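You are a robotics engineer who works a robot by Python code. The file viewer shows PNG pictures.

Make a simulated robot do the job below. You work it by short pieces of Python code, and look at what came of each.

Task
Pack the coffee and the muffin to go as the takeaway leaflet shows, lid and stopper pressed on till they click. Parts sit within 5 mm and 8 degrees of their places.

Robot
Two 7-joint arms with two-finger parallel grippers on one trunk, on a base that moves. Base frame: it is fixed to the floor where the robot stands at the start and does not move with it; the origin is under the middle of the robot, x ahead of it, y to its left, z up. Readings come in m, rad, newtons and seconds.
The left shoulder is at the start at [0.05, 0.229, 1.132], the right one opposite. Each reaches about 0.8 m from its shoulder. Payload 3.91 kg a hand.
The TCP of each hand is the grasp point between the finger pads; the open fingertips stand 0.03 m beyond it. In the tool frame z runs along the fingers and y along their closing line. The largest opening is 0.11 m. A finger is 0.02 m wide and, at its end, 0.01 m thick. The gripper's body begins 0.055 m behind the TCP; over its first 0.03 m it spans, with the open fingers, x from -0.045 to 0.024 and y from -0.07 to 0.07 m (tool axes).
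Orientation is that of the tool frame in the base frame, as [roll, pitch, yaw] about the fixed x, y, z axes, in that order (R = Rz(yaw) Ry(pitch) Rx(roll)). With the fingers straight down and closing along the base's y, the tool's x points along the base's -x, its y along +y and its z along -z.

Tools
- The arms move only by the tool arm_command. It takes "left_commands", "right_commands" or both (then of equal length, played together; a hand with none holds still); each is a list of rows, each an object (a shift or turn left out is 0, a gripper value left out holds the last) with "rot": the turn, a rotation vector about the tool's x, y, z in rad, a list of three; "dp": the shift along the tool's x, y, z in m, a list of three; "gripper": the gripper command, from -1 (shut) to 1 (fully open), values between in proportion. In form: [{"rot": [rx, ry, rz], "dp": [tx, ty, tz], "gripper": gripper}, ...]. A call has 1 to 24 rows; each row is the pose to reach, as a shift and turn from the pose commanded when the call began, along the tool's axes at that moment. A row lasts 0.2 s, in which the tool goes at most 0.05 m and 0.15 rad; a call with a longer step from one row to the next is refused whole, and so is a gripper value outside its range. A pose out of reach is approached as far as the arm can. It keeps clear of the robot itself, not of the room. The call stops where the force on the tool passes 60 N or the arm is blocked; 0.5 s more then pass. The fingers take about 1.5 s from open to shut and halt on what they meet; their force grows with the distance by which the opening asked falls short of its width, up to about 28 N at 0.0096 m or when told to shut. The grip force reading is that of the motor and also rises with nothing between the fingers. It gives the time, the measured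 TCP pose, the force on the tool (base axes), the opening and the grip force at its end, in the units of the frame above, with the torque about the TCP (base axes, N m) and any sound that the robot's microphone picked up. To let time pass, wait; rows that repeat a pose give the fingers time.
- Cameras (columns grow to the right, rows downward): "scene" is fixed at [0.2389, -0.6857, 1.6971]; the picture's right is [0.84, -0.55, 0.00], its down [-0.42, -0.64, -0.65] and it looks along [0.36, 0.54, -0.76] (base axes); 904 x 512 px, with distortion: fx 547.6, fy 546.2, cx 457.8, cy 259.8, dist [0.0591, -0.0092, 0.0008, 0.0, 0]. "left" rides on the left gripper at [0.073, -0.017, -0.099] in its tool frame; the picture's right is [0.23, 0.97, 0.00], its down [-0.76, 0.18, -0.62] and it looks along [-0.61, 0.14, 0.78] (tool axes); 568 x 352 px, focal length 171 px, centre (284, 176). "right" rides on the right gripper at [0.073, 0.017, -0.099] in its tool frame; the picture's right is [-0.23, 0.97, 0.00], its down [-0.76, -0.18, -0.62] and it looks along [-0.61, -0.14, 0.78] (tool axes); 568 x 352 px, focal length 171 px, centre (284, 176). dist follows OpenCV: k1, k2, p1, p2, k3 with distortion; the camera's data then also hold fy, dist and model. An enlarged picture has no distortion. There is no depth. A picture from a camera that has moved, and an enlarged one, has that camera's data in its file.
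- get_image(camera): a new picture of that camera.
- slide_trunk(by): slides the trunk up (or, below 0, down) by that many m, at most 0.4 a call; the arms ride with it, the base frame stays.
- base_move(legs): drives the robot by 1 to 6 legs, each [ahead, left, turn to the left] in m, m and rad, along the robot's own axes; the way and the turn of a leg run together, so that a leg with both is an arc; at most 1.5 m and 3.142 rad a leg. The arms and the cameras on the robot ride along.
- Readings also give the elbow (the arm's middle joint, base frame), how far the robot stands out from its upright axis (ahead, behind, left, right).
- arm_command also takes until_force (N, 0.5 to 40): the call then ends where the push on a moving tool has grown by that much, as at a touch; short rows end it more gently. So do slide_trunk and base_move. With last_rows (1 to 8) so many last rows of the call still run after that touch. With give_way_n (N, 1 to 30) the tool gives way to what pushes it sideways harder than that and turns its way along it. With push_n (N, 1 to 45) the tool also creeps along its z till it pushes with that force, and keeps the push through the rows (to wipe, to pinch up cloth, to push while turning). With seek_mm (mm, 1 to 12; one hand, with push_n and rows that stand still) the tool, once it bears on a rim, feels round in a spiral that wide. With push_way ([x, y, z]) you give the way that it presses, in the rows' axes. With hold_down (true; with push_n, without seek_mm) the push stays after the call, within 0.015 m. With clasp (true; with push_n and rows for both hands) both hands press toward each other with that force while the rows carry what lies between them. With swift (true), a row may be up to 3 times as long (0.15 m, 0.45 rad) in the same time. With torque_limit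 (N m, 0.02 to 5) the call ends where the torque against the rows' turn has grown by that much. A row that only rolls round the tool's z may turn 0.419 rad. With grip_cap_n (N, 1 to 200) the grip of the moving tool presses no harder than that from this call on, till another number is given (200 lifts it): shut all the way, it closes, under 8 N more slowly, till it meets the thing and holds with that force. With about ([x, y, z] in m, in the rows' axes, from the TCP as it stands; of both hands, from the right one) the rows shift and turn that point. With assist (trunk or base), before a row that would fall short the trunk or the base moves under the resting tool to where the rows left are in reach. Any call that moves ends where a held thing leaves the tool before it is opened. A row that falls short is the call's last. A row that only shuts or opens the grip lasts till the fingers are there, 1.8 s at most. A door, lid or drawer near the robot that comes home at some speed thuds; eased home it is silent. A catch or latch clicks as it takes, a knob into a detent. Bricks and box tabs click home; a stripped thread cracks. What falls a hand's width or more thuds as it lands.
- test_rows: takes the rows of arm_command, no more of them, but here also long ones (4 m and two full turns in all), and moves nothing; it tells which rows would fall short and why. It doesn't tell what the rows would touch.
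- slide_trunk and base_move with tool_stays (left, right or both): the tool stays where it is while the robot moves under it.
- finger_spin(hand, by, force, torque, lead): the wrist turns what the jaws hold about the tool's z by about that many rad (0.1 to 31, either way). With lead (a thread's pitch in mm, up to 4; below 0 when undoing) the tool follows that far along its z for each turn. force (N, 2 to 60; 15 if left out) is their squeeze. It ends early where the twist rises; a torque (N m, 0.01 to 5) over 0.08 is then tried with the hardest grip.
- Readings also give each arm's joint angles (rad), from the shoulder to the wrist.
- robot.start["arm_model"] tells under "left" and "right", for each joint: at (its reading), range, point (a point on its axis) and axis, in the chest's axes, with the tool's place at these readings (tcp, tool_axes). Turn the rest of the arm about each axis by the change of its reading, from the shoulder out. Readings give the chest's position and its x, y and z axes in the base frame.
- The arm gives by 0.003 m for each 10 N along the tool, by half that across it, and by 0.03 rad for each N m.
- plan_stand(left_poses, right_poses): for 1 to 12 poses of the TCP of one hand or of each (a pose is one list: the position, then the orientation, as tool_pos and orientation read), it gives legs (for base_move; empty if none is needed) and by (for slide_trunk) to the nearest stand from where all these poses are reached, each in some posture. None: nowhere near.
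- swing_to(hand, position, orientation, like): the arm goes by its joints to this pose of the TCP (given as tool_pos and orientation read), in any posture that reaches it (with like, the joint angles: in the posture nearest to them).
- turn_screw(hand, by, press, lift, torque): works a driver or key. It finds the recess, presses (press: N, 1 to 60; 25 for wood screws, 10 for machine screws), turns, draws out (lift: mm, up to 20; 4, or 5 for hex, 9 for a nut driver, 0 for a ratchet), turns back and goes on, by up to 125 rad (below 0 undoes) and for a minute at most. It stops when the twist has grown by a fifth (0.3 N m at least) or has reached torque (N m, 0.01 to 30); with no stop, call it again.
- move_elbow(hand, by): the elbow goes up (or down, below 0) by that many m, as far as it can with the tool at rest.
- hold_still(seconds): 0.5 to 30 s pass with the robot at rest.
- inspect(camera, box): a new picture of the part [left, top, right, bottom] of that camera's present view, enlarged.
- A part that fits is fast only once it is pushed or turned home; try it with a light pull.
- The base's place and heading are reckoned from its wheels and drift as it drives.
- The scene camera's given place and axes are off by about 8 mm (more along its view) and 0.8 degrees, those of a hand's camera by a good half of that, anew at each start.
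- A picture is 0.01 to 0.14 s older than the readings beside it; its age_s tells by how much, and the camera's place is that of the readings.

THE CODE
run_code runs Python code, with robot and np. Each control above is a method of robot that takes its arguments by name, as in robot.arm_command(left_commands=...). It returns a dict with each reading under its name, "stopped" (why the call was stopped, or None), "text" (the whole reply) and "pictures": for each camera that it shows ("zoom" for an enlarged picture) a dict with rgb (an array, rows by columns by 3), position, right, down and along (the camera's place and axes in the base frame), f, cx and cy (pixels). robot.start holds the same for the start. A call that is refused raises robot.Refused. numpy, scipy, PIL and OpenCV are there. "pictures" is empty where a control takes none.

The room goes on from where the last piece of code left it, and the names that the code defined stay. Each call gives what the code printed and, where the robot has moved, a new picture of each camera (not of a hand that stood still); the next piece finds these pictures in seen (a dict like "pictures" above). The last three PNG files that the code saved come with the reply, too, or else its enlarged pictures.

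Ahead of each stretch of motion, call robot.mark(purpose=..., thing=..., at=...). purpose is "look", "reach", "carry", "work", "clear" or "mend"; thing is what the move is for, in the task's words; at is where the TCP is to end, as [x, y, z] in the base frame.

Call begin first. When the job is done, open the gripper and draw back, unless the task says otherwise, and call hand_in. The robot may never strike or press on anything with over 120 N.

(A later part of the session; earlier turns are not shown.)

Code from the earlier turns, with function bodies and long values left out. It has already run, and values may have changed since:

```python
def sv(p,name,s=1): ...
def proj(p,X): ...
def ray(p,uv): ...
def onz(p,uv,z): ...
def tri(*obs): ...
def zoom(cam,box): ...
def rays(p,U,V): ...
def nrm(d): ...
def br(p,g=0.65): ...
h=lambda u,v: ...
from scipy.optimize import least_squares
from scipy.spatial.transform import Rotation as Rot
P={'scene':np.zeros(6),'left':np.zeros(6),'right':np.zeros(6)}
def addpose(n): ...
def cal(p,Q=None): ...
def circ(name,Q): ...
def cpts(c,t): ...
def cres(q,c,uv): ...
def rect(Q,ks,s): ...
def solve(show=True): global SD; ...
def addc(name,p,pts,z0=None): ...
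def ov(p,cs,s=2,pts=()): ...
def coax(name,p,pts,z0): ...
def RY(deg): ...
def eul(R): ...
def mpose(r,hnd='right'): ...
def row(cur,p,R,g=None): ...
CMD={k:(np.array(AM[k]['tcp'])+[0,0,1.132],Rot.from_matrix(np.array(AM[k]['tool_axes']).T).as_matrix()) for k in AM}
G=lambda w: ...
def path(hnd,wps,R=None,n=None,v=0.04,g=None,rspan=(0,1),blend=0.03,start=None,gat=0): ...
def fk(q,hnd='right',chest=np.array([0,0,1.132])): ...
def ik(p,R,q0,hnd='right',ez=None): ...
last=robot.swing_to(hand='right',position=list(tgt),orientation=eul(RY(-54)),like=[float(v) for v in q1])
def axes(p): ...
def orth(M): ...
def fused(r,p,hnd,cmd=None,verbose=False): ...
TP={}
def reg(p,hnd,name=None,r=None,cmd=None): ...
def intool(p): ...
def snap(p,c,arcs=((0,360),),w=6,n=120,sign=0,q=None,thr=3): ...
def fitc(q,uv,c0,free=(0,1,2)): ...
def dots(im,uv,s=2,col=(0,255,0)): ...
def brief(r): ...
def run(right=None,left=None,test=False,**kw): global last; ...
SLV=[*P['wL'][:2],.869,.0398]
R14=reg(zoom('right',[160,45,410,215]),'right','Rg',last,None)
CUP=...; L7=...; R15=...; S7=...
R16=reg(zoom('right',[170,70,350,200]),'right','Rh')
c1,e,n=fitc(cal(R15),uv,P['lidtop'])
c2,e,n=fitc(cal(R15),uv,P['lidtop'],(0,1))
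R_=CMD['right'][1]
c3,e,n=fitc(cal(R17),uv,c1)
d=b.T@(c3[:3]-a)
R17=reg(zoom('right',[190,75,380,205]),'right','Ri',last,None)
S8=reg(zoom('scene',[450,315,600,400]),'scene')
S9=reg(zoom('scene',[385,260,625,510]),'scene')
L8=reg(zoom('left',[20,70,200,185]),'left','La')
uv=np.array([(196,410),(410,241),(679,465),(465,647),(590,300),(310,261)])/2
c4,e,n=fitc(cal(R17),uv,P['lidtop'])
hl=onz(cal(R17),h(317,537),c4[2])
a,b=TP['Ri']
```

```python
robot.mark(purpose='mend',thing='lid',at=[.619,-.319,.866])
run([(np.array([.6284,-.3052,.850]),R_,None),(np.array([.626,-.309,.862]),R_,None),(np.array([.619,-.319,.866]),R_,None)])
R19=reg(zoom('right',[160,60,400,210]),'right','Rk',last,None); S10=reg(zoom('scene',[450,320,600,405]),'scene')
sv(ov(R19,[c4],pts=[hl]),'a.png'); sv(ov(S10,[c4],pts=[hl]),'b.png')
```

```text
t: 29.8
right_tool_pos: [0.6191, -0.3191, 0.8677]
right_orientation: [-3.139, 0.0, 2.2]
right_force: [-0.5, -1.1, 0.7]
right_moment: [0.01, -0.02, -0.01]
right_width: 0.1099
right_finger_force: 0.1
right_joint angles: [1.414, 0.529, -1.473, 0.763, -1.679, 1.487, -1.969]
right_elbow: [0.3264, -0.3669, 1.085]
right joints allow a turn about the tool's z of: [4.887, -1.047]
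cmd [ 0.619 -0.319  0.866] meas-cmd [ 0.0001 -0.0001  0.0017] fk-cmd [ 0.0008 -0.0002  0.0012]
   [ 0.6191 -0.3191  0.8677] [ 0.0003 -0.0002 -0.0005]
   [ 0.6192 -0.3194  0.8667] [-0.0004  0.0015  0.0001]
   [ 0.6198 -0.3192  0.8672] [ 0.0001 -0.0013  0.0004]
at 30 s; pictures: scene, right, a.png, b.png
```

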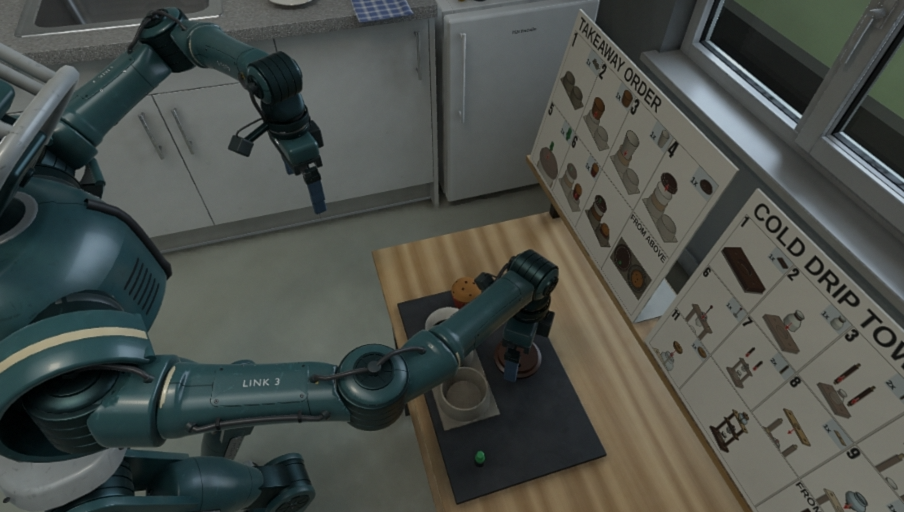

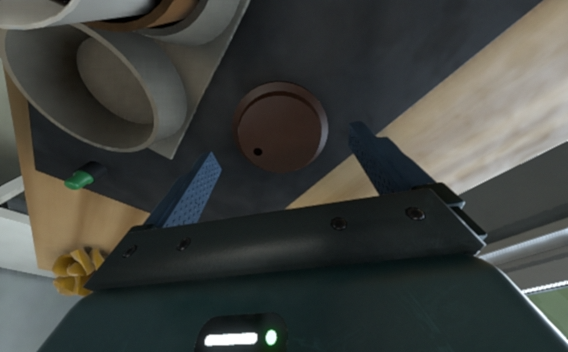

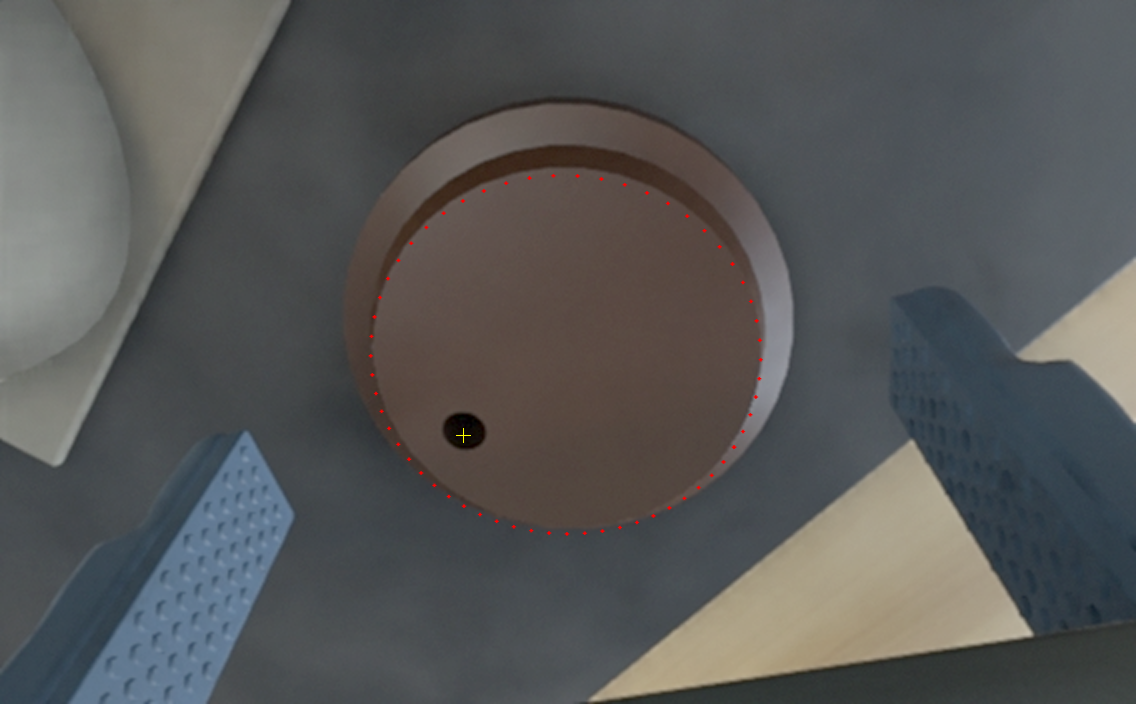

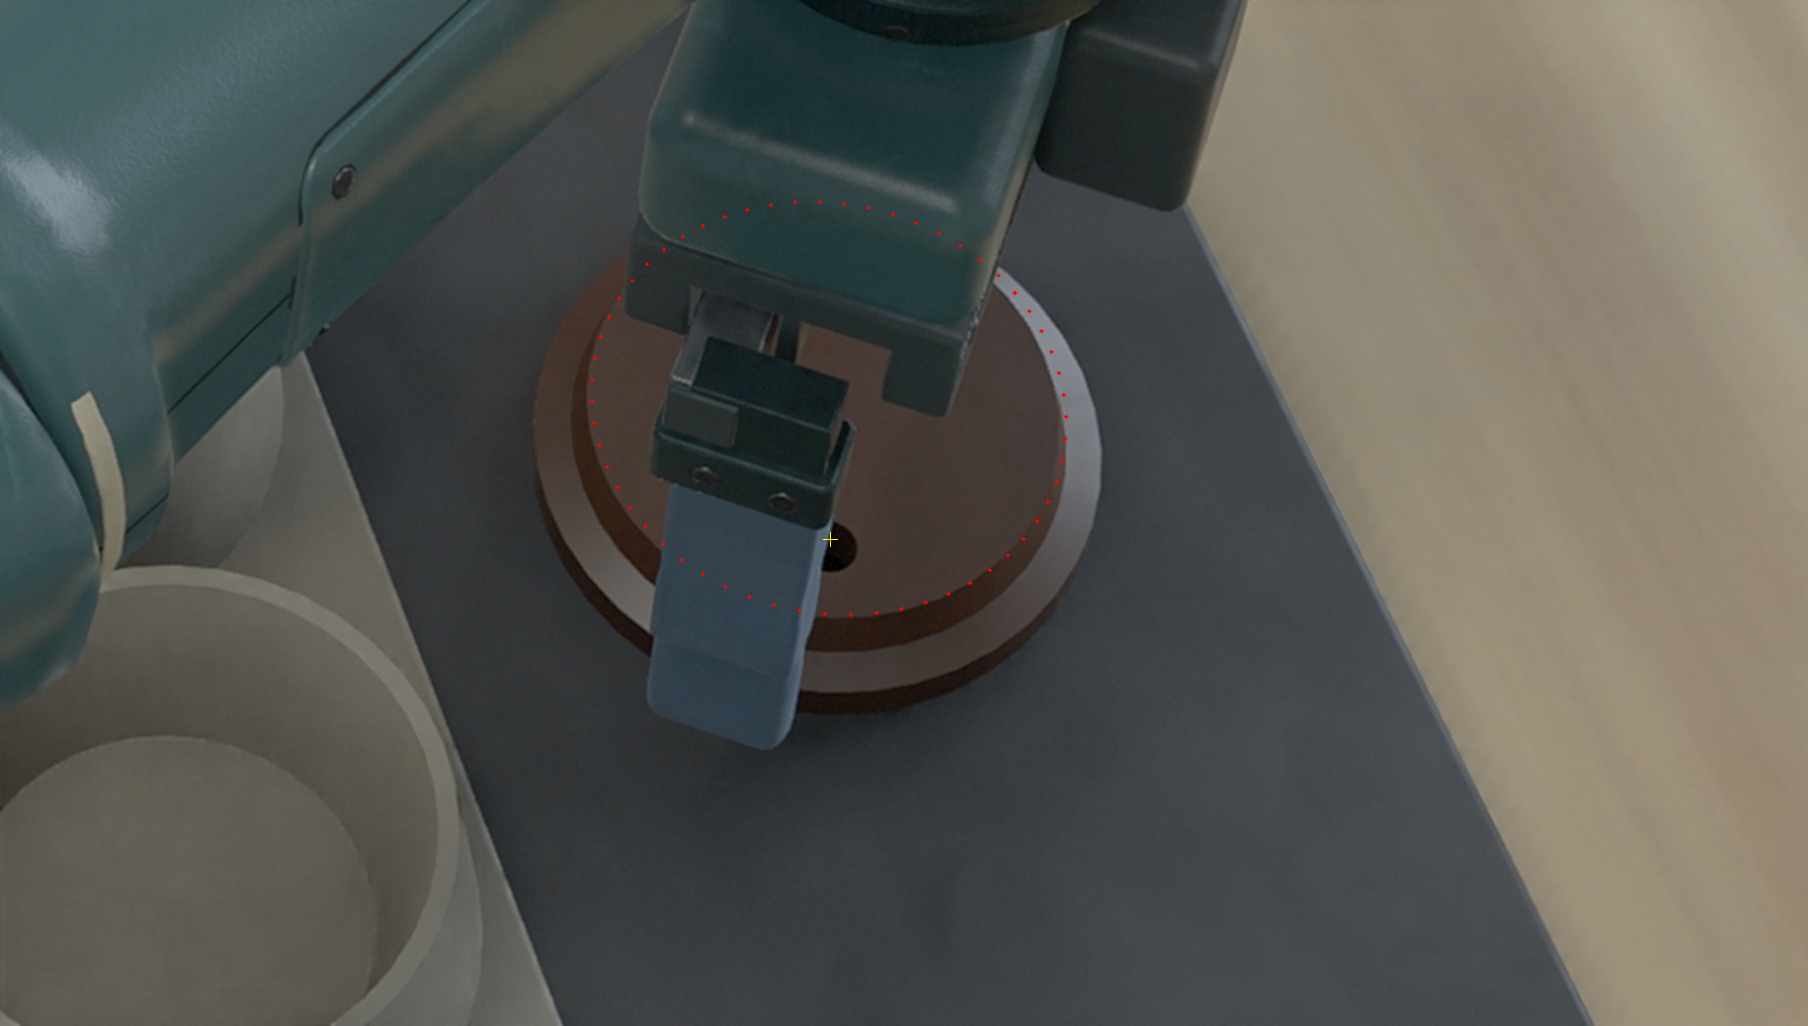

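```python
uv=snap(R19,[.6183,-.3182,.823,.036],w=4); c5,e,n=fitc(cal(R19),uv,[.6183,-.3182,.823,.036],(0,1)); print(c5,e,n)
uv=snap(S10,c5,w=4); c6,e,n=fitc(cal(S10),uv,c5,(0,1)); print(c6,e,n)
g=(c5+c6)/2; tg=np.array([g[0]-.0002,g[1],.8367])
robot.mark(purpose='reach',thing='lid',at=list(tg))
run(path('right',[tg],n=4))
R17=reg(zoom('right',[190,75,380,205]),'right','Rl',last,None)
uv=snap(R17,g,w=7); c3,e,n=fitc(cal(R17),uv,g); a,b=TP['Rl']; d=b.T@(c3[:3]-a); print(c3,e,n,'in tool',d)
if np.abs(d[:2]).max()<.002 and e<.5 and abs(d[2]-.014)<.0015 and abs(last['right_force'][2])<3:
    run([(CMD['right'][0],R_,-1)],grip_cap_n=20)
    R18=reg(zoom('right',[190,75,380,205]),'right','Rj',last,CMD['right']); sv(ov(R18,[c3]),'b.png')
sv(dots(ov(R17,[c3]),uv),'a.png')
```

```text
[ 0.6191 -0.3182  0.823   0.036 ] 0.16 109
[ 0.6188 -0.3183  0.823   0.036 ] 0.25 71
t: 30.8
right_tool_pos: [0.619, -0.3181, 0.8383]
right_orientation: [-3.139, 0.0, 2.2]
right_force: [0.2, -0.4, 0.8]
right_moment: [0.05, -0.11, -0.07]
right_width: 0.1098
right_finger_force: 0.0
right_joint angles: [1.367, 0.506, -1.478, 0.723, -1.684, 1.435, -1.986]
right_elbow: [0.324, -0.3583, 1.0717]
right joints allow a turn about the tool's z of: [4.887, -0.873]
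cmd [ 0.6188 -0.3182  0.8367] meas-cmd [0.0002 0.0001 0.0016] fk-cmd [0.0005 0.0008 0.0012]
   [ 0.619  -0.3181  0.8383] [-0.0003 -0.0004 -0.0011]
   [ 0.6194 -0.3191  0.8379] [-0.0005  0.001  -0.0003]
   [ 0.6193 -0.3175  0.8379] [ 0.0008 -0.0006  0.0014]
[ 0.6192 -0.3183  0.8224  0.036 ] 0.18 120 in tool [-0.     -0.      0.0156]
at 31 s; pictures: scene, right, a.png
```

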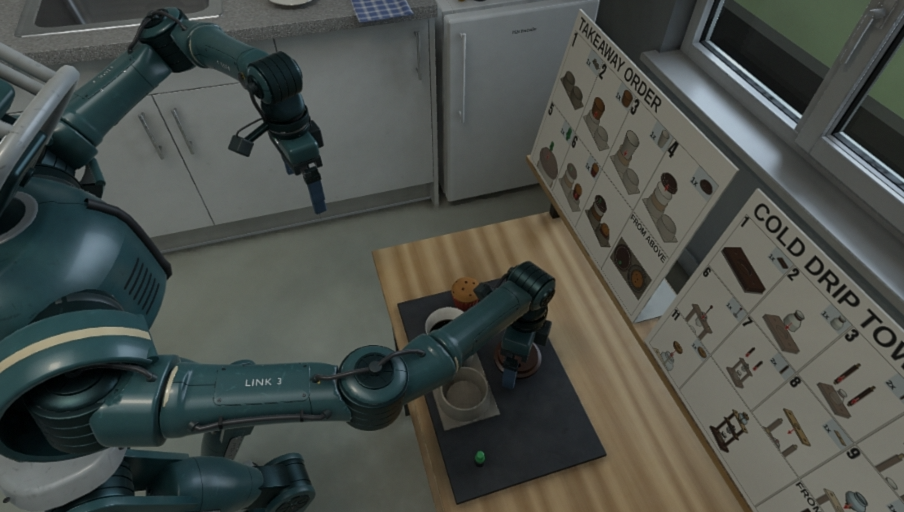

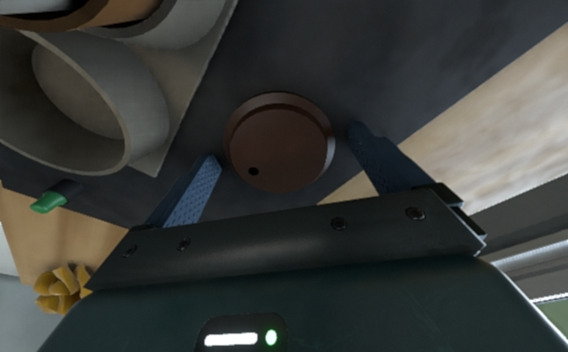

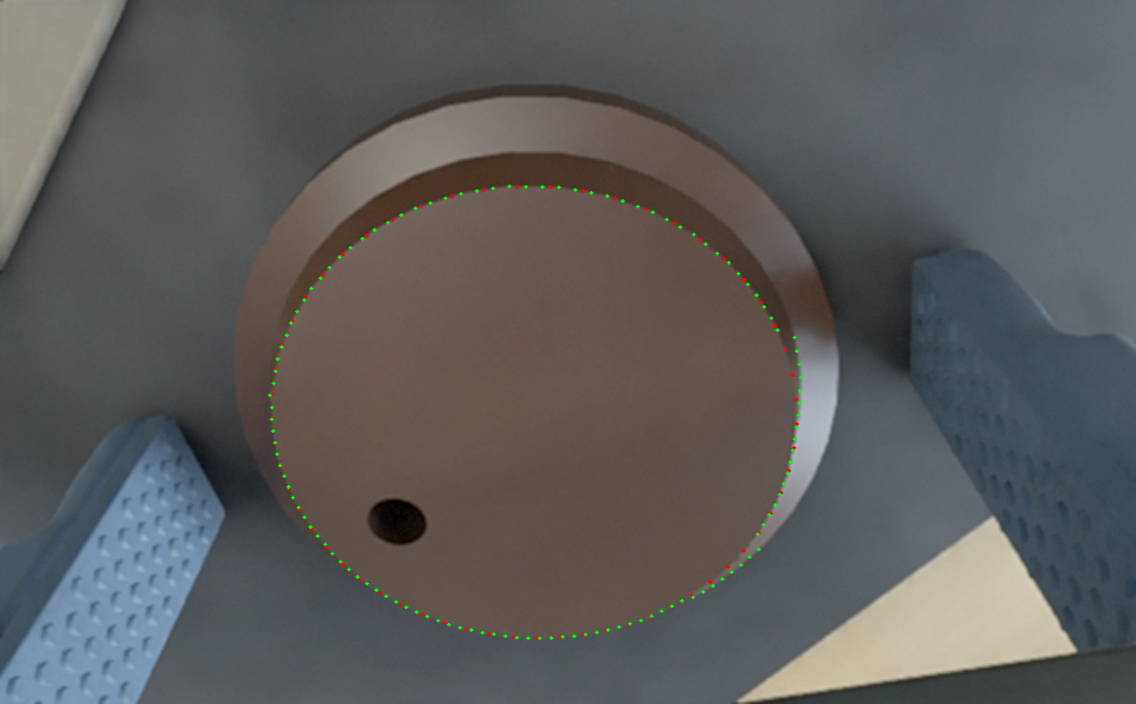

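```python
tg=CMD['right'][0]-[0,0,.001]
run([(tg,R_,G(.098)),(tg,R_,-1)],grip_cap_n=20)
R18=reg(zoom('right',[190,75,380,205]),'right','Rj',last,None)
def tilted(x,r):
    B=Rot.from_rotvec([x[3],x[4],0]).as_matrix()
    return lambda t:x[:3]+cpts([0,0,0,r],t)@B.T
def fit5(views,x0,r):
    def f(x):
        B=Rot.from_rotvec([x[3],x[4],0]).as_matrix(); o=[]
        for q,uv in views:
            q=dict(q); q['position']=B.T@(q['position']-x[:3])
            for k in ('right','down','along'): q[k]=B.T@q[k]
            o+=list(cres(q,[0,0,0,r],uv))
        return np.array(o)
    s=least_squares(f,np.r_[x0[:3],0,0],x_scale=1e-3,loss='cauchy',f_scale=.5); return s.x,np.median(np.abs(s.fun)).round(2)
def lid_in_tool(p):
    q=cal(intool(p)); c=[0,0,.0148,.036]; uv=snap(p,c,w=6,q=q); c,e,n=fitc(q,uv,c); uv=snap(p,c,w=3,q=q); x,e=fit5([(q,uv)],c,.036); return c,x,e,uv,q
def darkc(p,u0,rad=28):
    g=p['rgb'].astype(float).sum(2); Y,X=np.mgrid[:g.shape[0],:g.shape[1]]+.5; m=np.hypot(X-u0[0],Y-u0[1])<rad
    lo,hi=np.percentile(g[m],[3,85]); k=m&(g<lo+.72*(hi-lo)); return np.array([X[k].mean(),Y[k].mean()])
ct,x,e,uv,q=lid_in_tool(R18); print(ct,x,e)
hu=darkc(R18,h(397,521)); ht=onz(q,hu,ct[2]); print(hu*2,ht,np.linalg.norm((ht-ct[:3])[:2]))
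dv=RY(0)@(ht-ct[:3]); ang0=np.degrees(np.arctan2(dv[1],dv[0])); d=P['cNL']-P['cNR']; ax=np.degrees(np.arctan2(d[1],d[0])); yawL=(ax+90-ang0+180)%360-180; print(ang0,ax,yawL)
# cup rim
u1=snap(L7,[.5157,-.2432,.9035,.0398],arcs=((-150,90),),w=5,sign=-1); u2=np.array([(1091,470),(1087,520)])/2; u3=snap(S7,CUP,arcs=((-125,-30),),w=4,sign=-1)
u4=np.array([(310,450),(538,264),(775,470),(550,655)])/2
print(fitc(cal(L7),u1,CUP,(0,1)),fitc(cal(S7),u3,CUP,(0,1)),fitc(cal(R14),u4,CUP))
sv(dots(ov(R18,[]),uv),'a.png'); sv(dots(ov(L7,[]),u1),'b.png'); sv(dots(ov(S7,[]),u3)[300:900,600:1300],'c.png')
```

```text
t: 32.5
right_tool_pos: [0.6187, -0.3182, 0.8388]
right_orientation: [3.141, 0.0, 2.199]
right_force: [0.1, -0.9, 4.1]
right_moment: [0.11, -0.13, -0.01]
right_width: 0.0856
right_finger_force: 16.3
right_joint angles: [1.365, 0.508, -1.478, 0.728, -1.684, 1.433, -1.979]
right_elbow: [0.3242, -0.3611, 1.07]
right joints allow a turn about the tool's z of: [4.887, -0.873]
cmd [ 0.6188 -0.3182  0.8357] meas-cmd [-0.0001  0.      0.0031] fk-cmd [-0.      0.0012  0.0011]
   [ 0.6187 -0.3182  0.8388] [-0.0002 -0.0013  0.0005]
   [ 0.6191 -0.3187  0.8377] [ 0.0003  0.0006 -0.0004]
   [ 0.6187 -0.317   0.8368] [-0.0001  0.0007 -0.0001]
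[-0.0012 -0.0002  0.0146  0.036 ] [-0.0012 -0.0002  0.0147  0.0059 -0.0003] 0.16
[398.3701 533.1886] [-0.0088 -0.0229  0.0146] 0.023987121913525256
-71.33245635043964 74.41925893204234 -124.248284717518
(array([ 0.5166, -0.2434,  0.9035,  0.0398]), np.float64(0.25), 79) (array([ 0.5153, -0.2434,  0.9035,  0.0398]), np.float64(0.15), 15) (array([ 0.5162, -0.2421,  0.9034,  0.0398]), np.float64(0.09), 4)
at 33 s; pictures: scene, right, a.png, b.png, c.png
```

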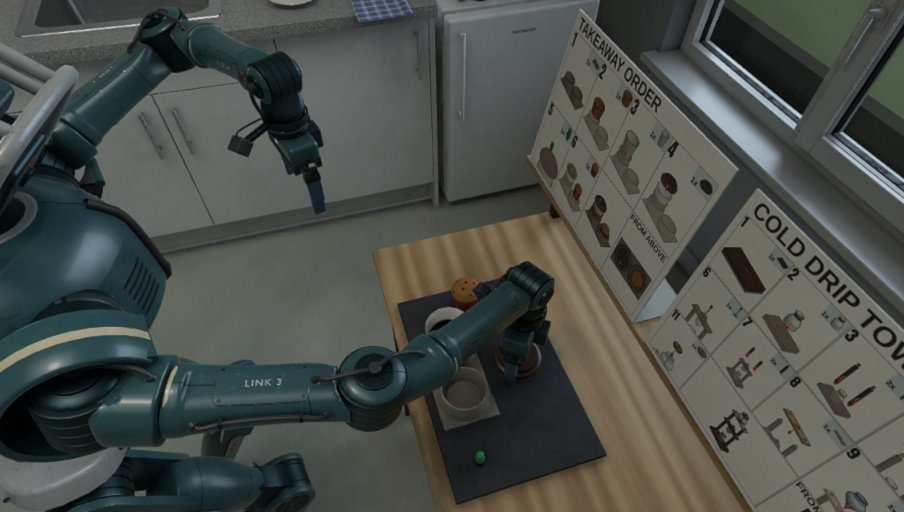

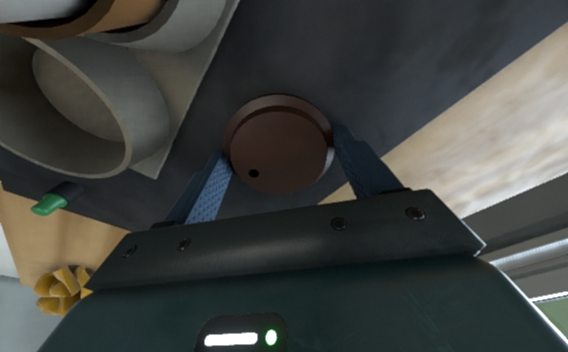

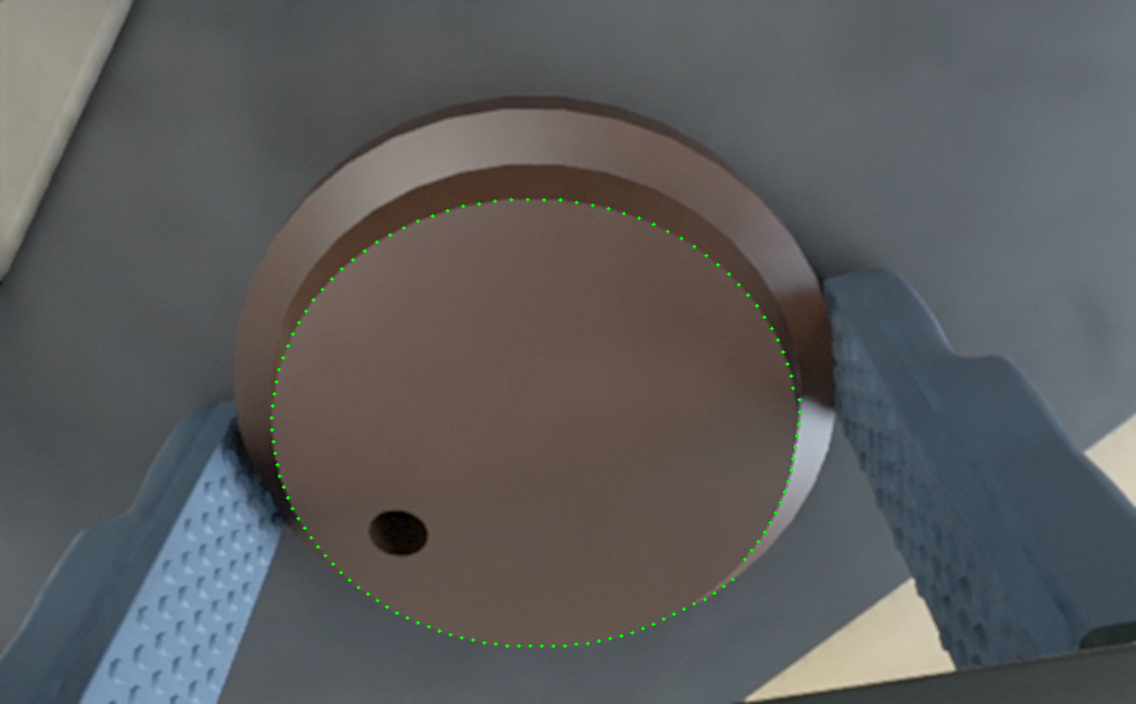

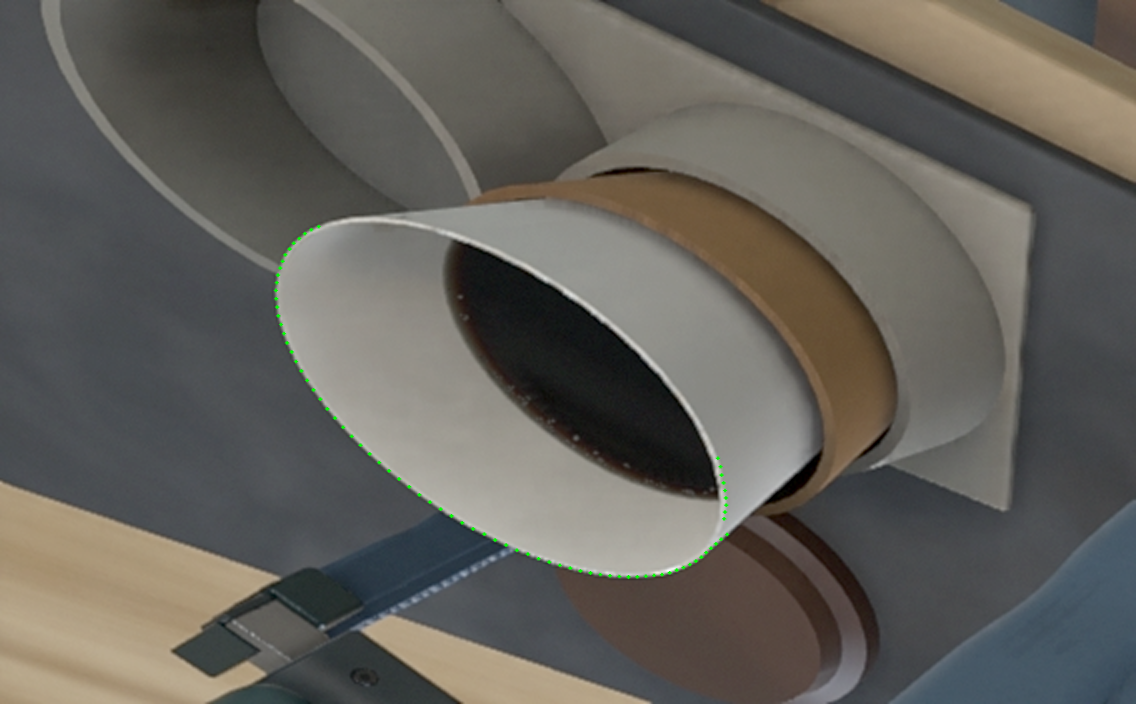

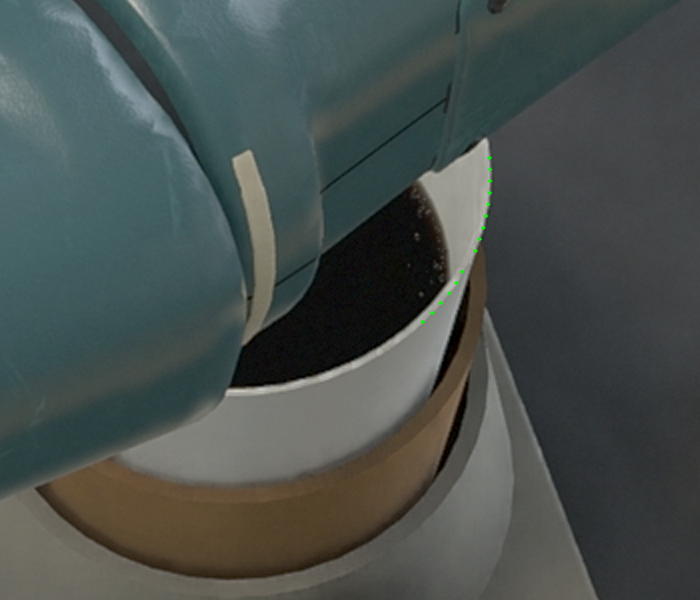

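```python
CUP=np.array([.516,-.2428,.9035,.0398]); RL=RY(yawL); off=RL@np.array([ct[0],ct[1],0]); c=CMD['right'][0]
tx,ty=CUP[0]-off[0],CUP[1]-off[1]
robot.mark(purpose='carry',thing='lid',at=[tx,ty,.93])
ps=path('right',[[c[0],c[1],.968],[tx,ty,.972],[tx,ty,.946]],RL,v=.035,blend=.035,rspan=(.08,.95))
t=run(ps,test=True); print(len(ps),t)
if 'every row' in t: run(ps)
R20=reg(zoom('right',[180,55,390,205]),'right','Rm',last,CMD['right']); L9=reg(zoom('left',[10,70,170,180]),'left','Lb',last,CMD['left']); S11=reg(zoom('scene',[380,285,530,375]),'scene')
ct,x,e,uv,q=lid_in_tool(R20); print(ct,x,e); a,b=TP['Rm']; LT=np.r_[a+b@ct[:3],.036]; print(LT)
sv(ov(R20,[CUP,'wL',SLV]),'a.png'); sv(ov(L9,[CUP,LT],pts=[P['cNL'],P['cFL']]),'b.png'); sv(ov(S11,[CUP,LT]),'c.png')
```

```text
13 every row is in reach
t: 35.4
right_tool_pos: [0.5169, -0.241, 0.9456]
right_orientation: [3.137, 0.0, 0.971]
right_force: [-0.6, 0.7, -0.7]
right_moment: [0.02, -0.02, -0.01]
right_width: 0.0856
right_finger_force: 16.2
right_joint angles: [1.482, 0.771, -1.408, 1.534, -1.642, 1.667, -0.216]
right_elbow: [0.2848, -0.4318, 1.11]
right joints allow a turn about the tool's z of: [3.142, -2.793]
cmd [ 0.5168 -0.2419  0.946 ] meas-cmd [ 0.0001  0.0009 -0.0004] fk-cmd [0.0007 0.0009 0.0006]
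   [ 0.5169 -0.241   0.9456] [-0.0016 -0.001  -0.0004]
   [ 0.5167 -0.2411  0.9457] [ 0.0006 -0.0006  0.0001]
   [ 0.5175 -0.241   0.9466] [-0.0001 -0.0011 -0.0014]
   [ 0.5168 -0.2419  0.946 ] [0.001  0.0028 0.0017]
   [0.4095 0.0588 1.0698] [-0.001   0.0003  0.0003]
   [0.4094 0.058  1.0698] [0.001  0.0005 0.0007]
   [0.4101 0.0583 1.0699] [-0.0006 -0.001  -0.0008]
   [0.41   0.06   1.0704] [ 0.0006  0.0003 -0.0002]
[-0.0011 -0.0002  0.0147  0.036 ] [-0.001  -0.0002  0.0145  0.0006  0.0076] 0.16
[ 0.5162 -0.2421  0.9313  0.036 ]
at 35 s; pictures: scene, right, a.png, b.png, c.png
```

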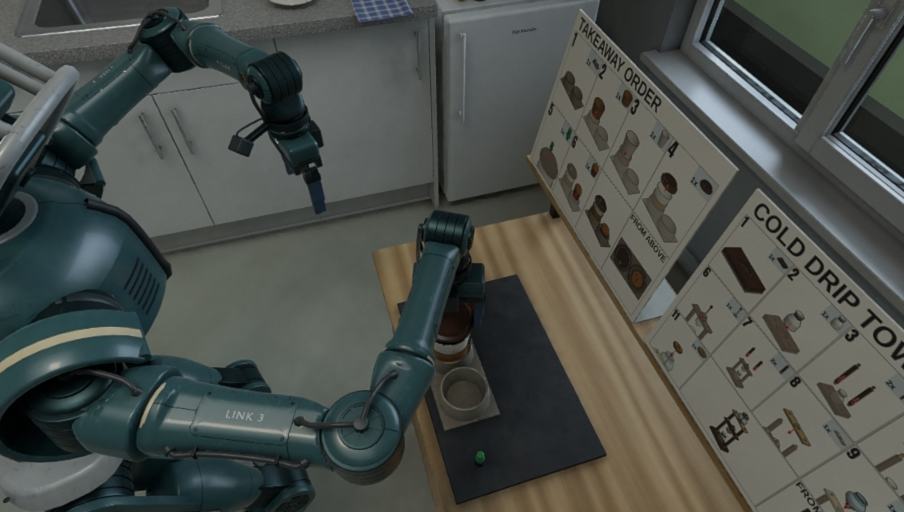

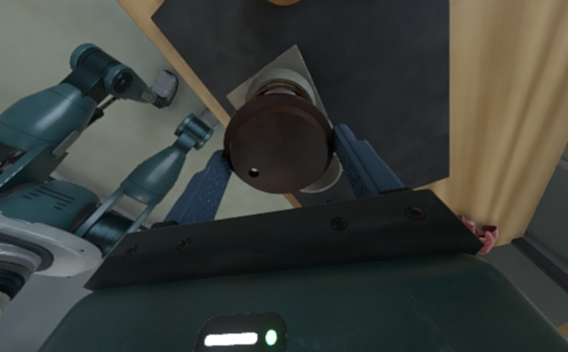

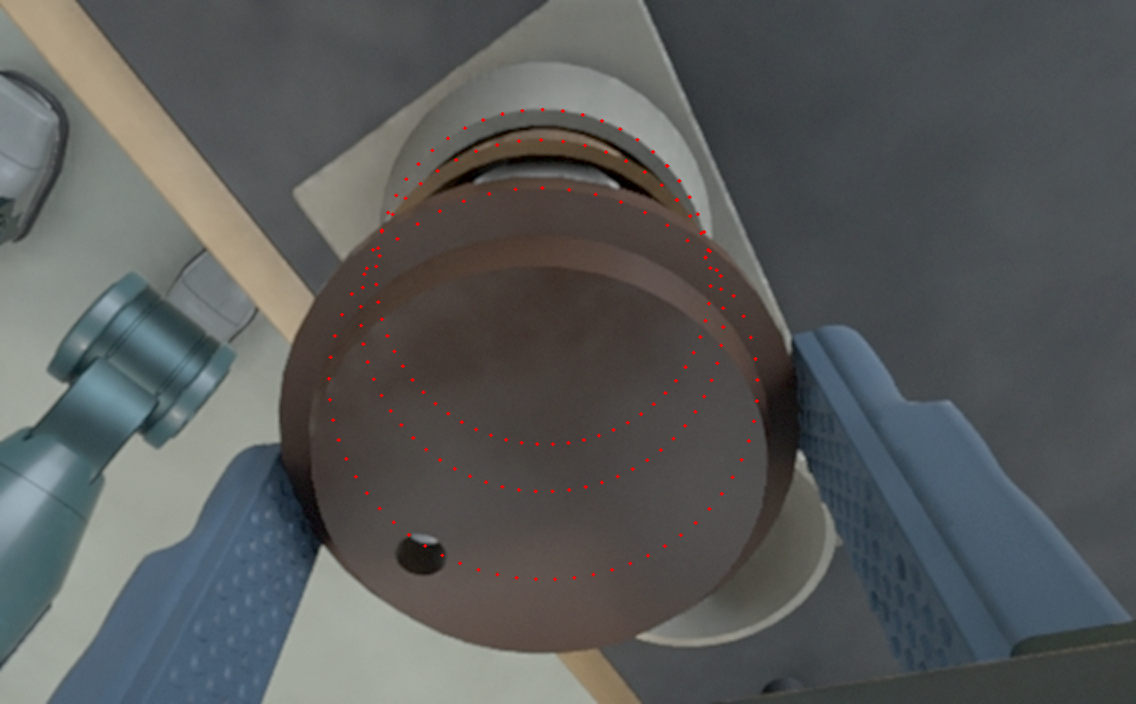

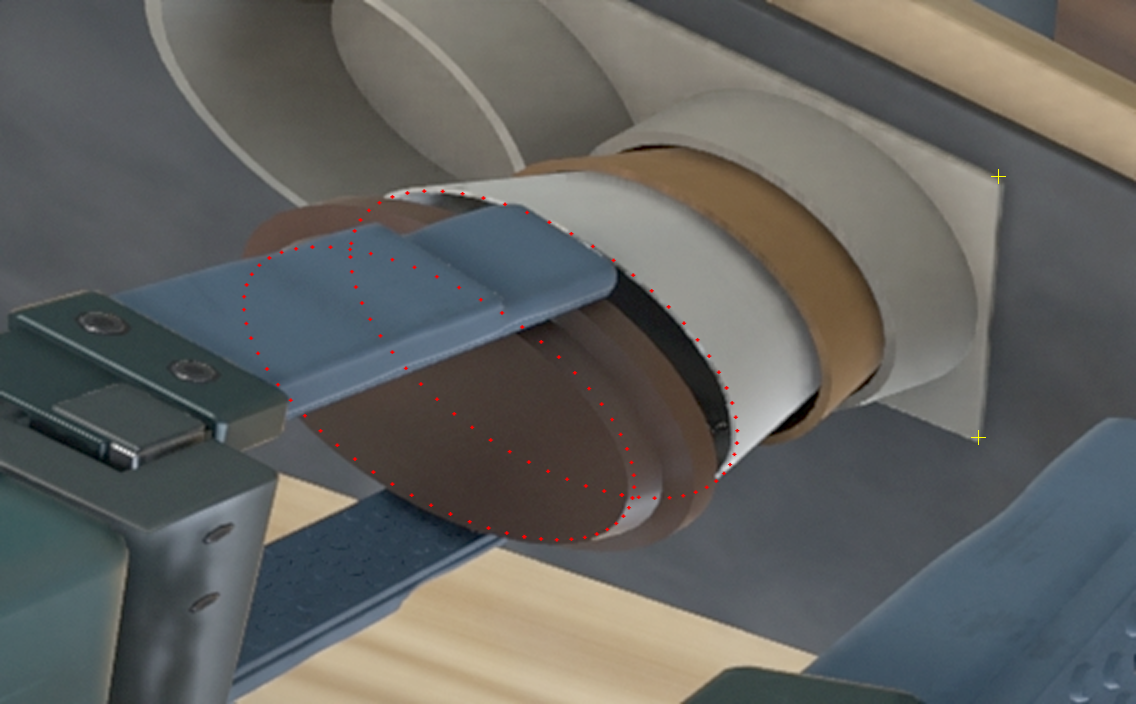

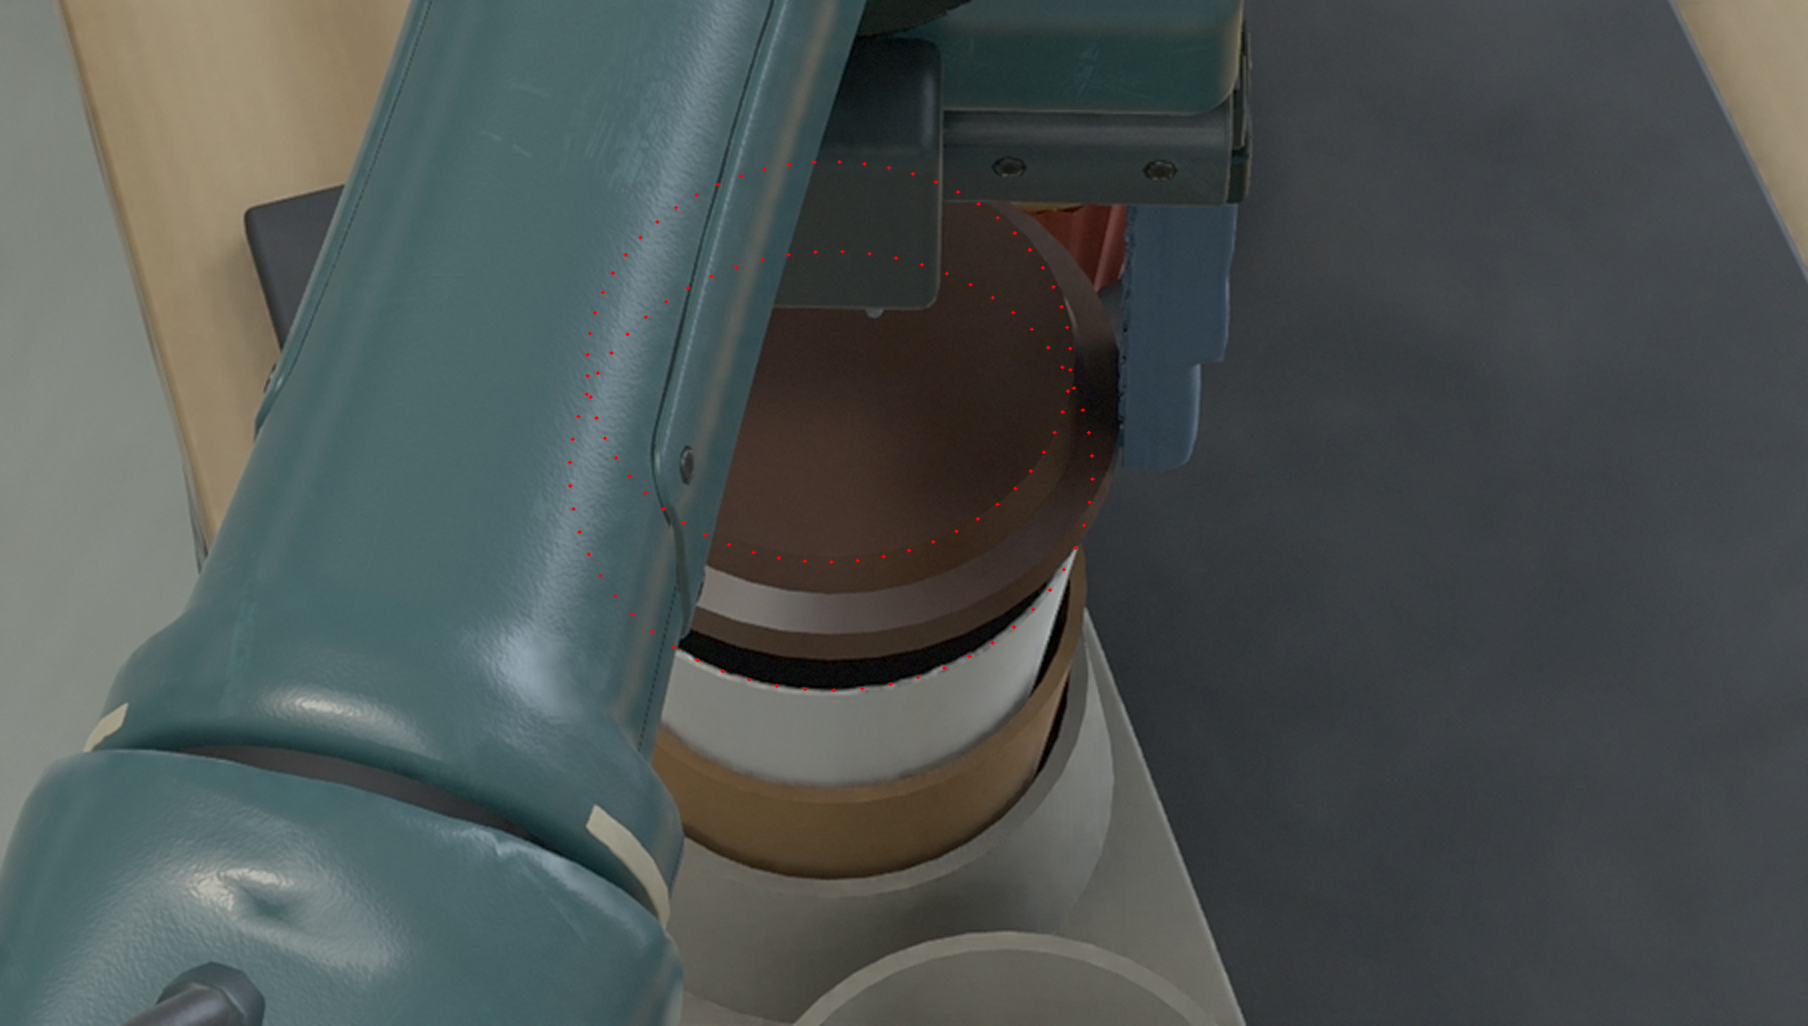

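```python
def fitm(views,c0,free=(0,1,2)):
    c0=np.array(c0,float); free=list(free)
    def mk(x): c=c0.copy(); c[free]=x; return c
    s=least_squares(lambda x:np.concatenate([cres(q,mk(x),uv) for q,uv in views]),c0[free],x_scale=1e-3,loss='cauchy',f_scale=.5); return mk(s.x),np.median(np.abs(s.fun)).round(2)
L9=reg(L9,'left','La')
ua=snap(S11,LT,arcs=((-150,15),),w=4,thr=.8); ub=snap(L9,LT,arcs=((-110,100),),w=4,thr=.8)
print('lid',fitm([(cal(S11),ua),(cal(L9),ub)],LT),fitm([(cal(S11),ua)],LT,(0,1)),fitm([(cal(L9),ub)],LT,(0,1)))
uc=np.array([(1091,470),(1087,515),(835,693),(700,664),(950,671),(1030,616)])/2
print('cup',fitm([(cal(S7),uc),(cal(L7),u1)],CUP),fitm([(cal(S7),uc)],CUP,(0,1)),fitm([(cal(L7),u1)],CUP,(0,1)))
sv(dots(ov(S11,[]),ua)[100:800,600:1300],'a.png'); sv(dots(ov(L9,[],pts=[P['cNL'],P['cFL']]),ub),'b.png'); sv(dots(ov(S7,[]),uc)[400:750,750:1150],'c.png',2)
```

```text
lid (array([ 0.5168, -0.2424,  0.9327,  0.036 ]), np.float64(0.43)) (array([ 0.5172, -0.2417,  0.9313,  0.036 ]), np.float64(0.25)) (array([ 0.5188, -0.2444,  0.9313,  0.036 ]), np.float64(0.18))
cup (array([ 0.5159, -0.2424,  0.9044,  0.0398]), np.float64(0.24)) (array([ 0.5156, -0.2432,  0.9035,  0.0398]), np.float64(0.35)) (array([ 0.5166, -0.2434,  0.9035,  0.0398]), np.float64(0.2))
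at 35 s; pictures: a.png, b.png, c.png
```

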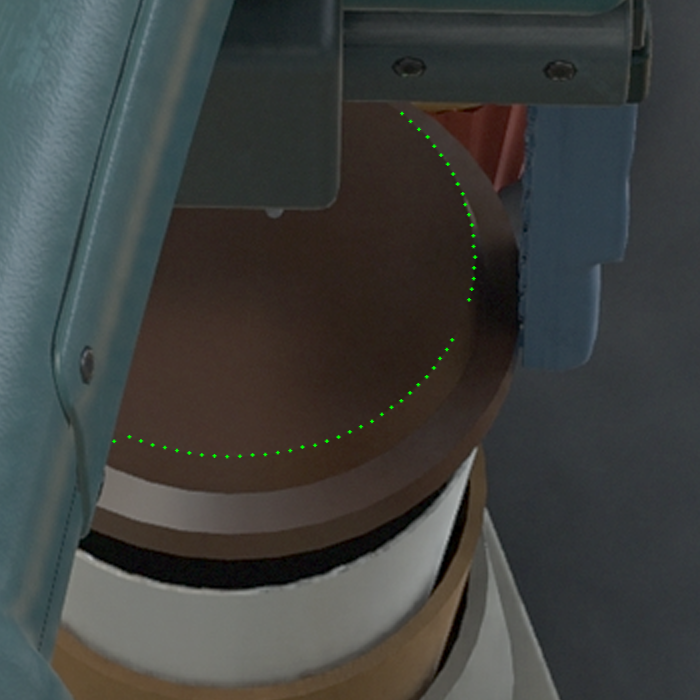

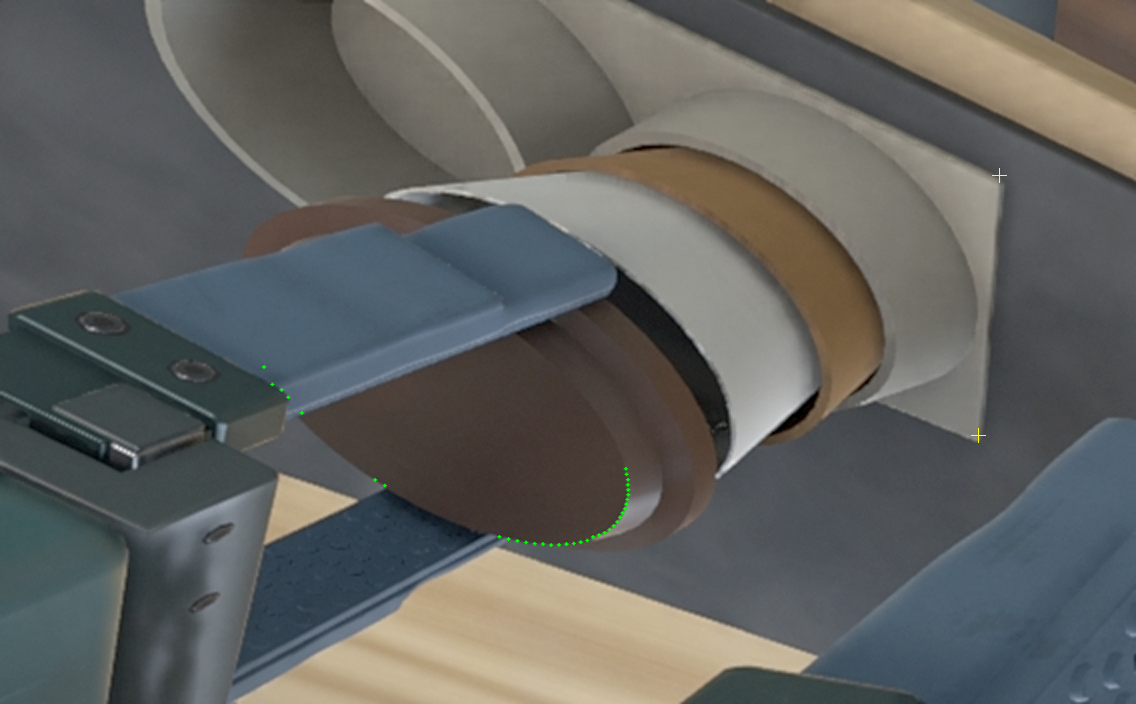

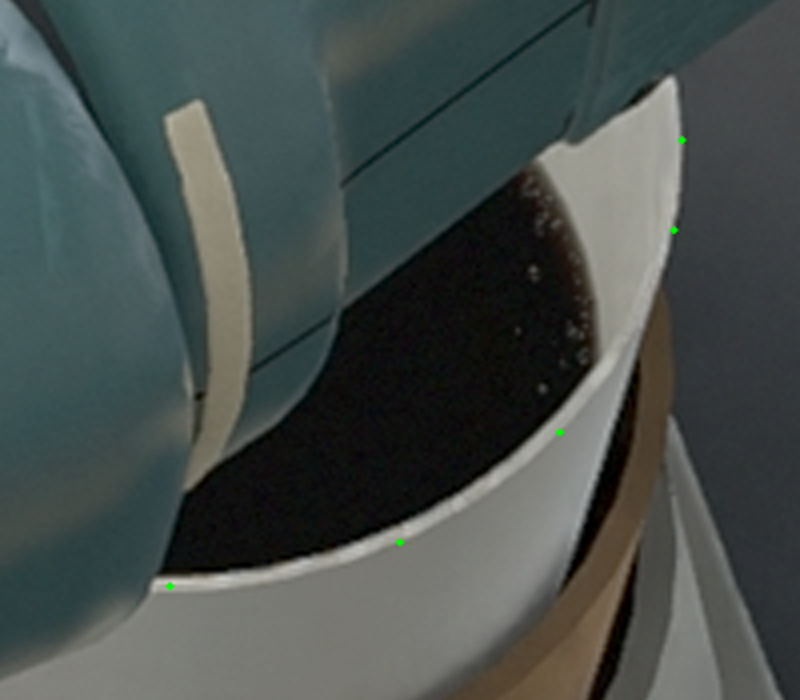

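```python
c=CMD['right'][0]+[-.0009,-.0002,0]
ps=[(np.array([c[0],c[1],z]),RL,None) for z in [.942,.938,.9355,.9335,.9315,.9295,.9275,.9255,.9235]]
run(ps,until_force=5)
def sync(hnd='right'):
    a=mpose(last,hnd)[0]; f_=fk(last[hnd+'_joint angles'],hnd,np.array([0,0,last['chest position'][2]]))[0]; c=CMD[hnd][0].copy(); c[2]=(a[2]+f_[2])/2; CMD[hnd]=(c,CMD[hnd][1]); print('cmd z ->',c[2])
if last['stopped']: sync()
R21=reg(zoom('right',[180,55,390,205]),'right','Rn',last,None); L10=reg(zoom('left',[10,70,170,180]),'left','La'); S12=reg(zoom('scene',[380,285,530,375]),'scene')
ct2,x,e,uv,q=lid_in_tool(R21); print(ct2,x,e); a,b=TP['Rn']; LT=np.r_[a+b@ct2[:3],.036]; print(LT)
sv(ov(R21,[]),'a.png'); sv(ov(L10,[LT]),'b.png'); sv(ov(S12,[LT])[100:1000,500:1400],'c.png')
```

```text
t: 37.9
right_tool_pos: [0.5159, -0.242, 0.928]
right_orientation: [3.138, 0.001, 0.973]
right_force: [-0.6, -0.9, 0.7]
right_moment: [-0.01, -0.01, 0.03]
right_width: 0.0856
right_finger_force: 16.1
right_joint angles: [1.45, 0.777, -1.419, 1.541, -1.663, 1.634, -0.218]
right_elbow: [0.2831, -0.4327, 1.1018]
right joints allow a turn about the tool's z of: [3.142, -2.793]
stopped in row 9 (right hand): the force on the tool changed by as much as was asked; the commanded pose now lies on the row's line, as far along as the tool got
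cmd [ 0.5159 -0.2421  0.9235] meas-cmd [-0.      0.0001  0.0045] fk-cmd [0.0002 0.0001 0.0048]
cmd z -> 0.9281724350492778
   [ 0.5159 -0.242   0.928 ] [-0.0005  0.0009  0.0001]
   [ 0.5166 -0.2414  0.9283] [ 0.0004 -0.0008  0.0006]
   [ 0.5161 -0.242   0.9283] [ 0.0001 -0.0001 -0.0007]
[-0.0011 -0.0002  0.0146  0.036 ] [-0.0011 -0.0002  0.0145 -0.0001  0.0071] 0.13
[ 0.5155 -0.2426  0.9136  0.036 ]
at 38 s; pictures: scene, right, a.png, b.png, c.png
```

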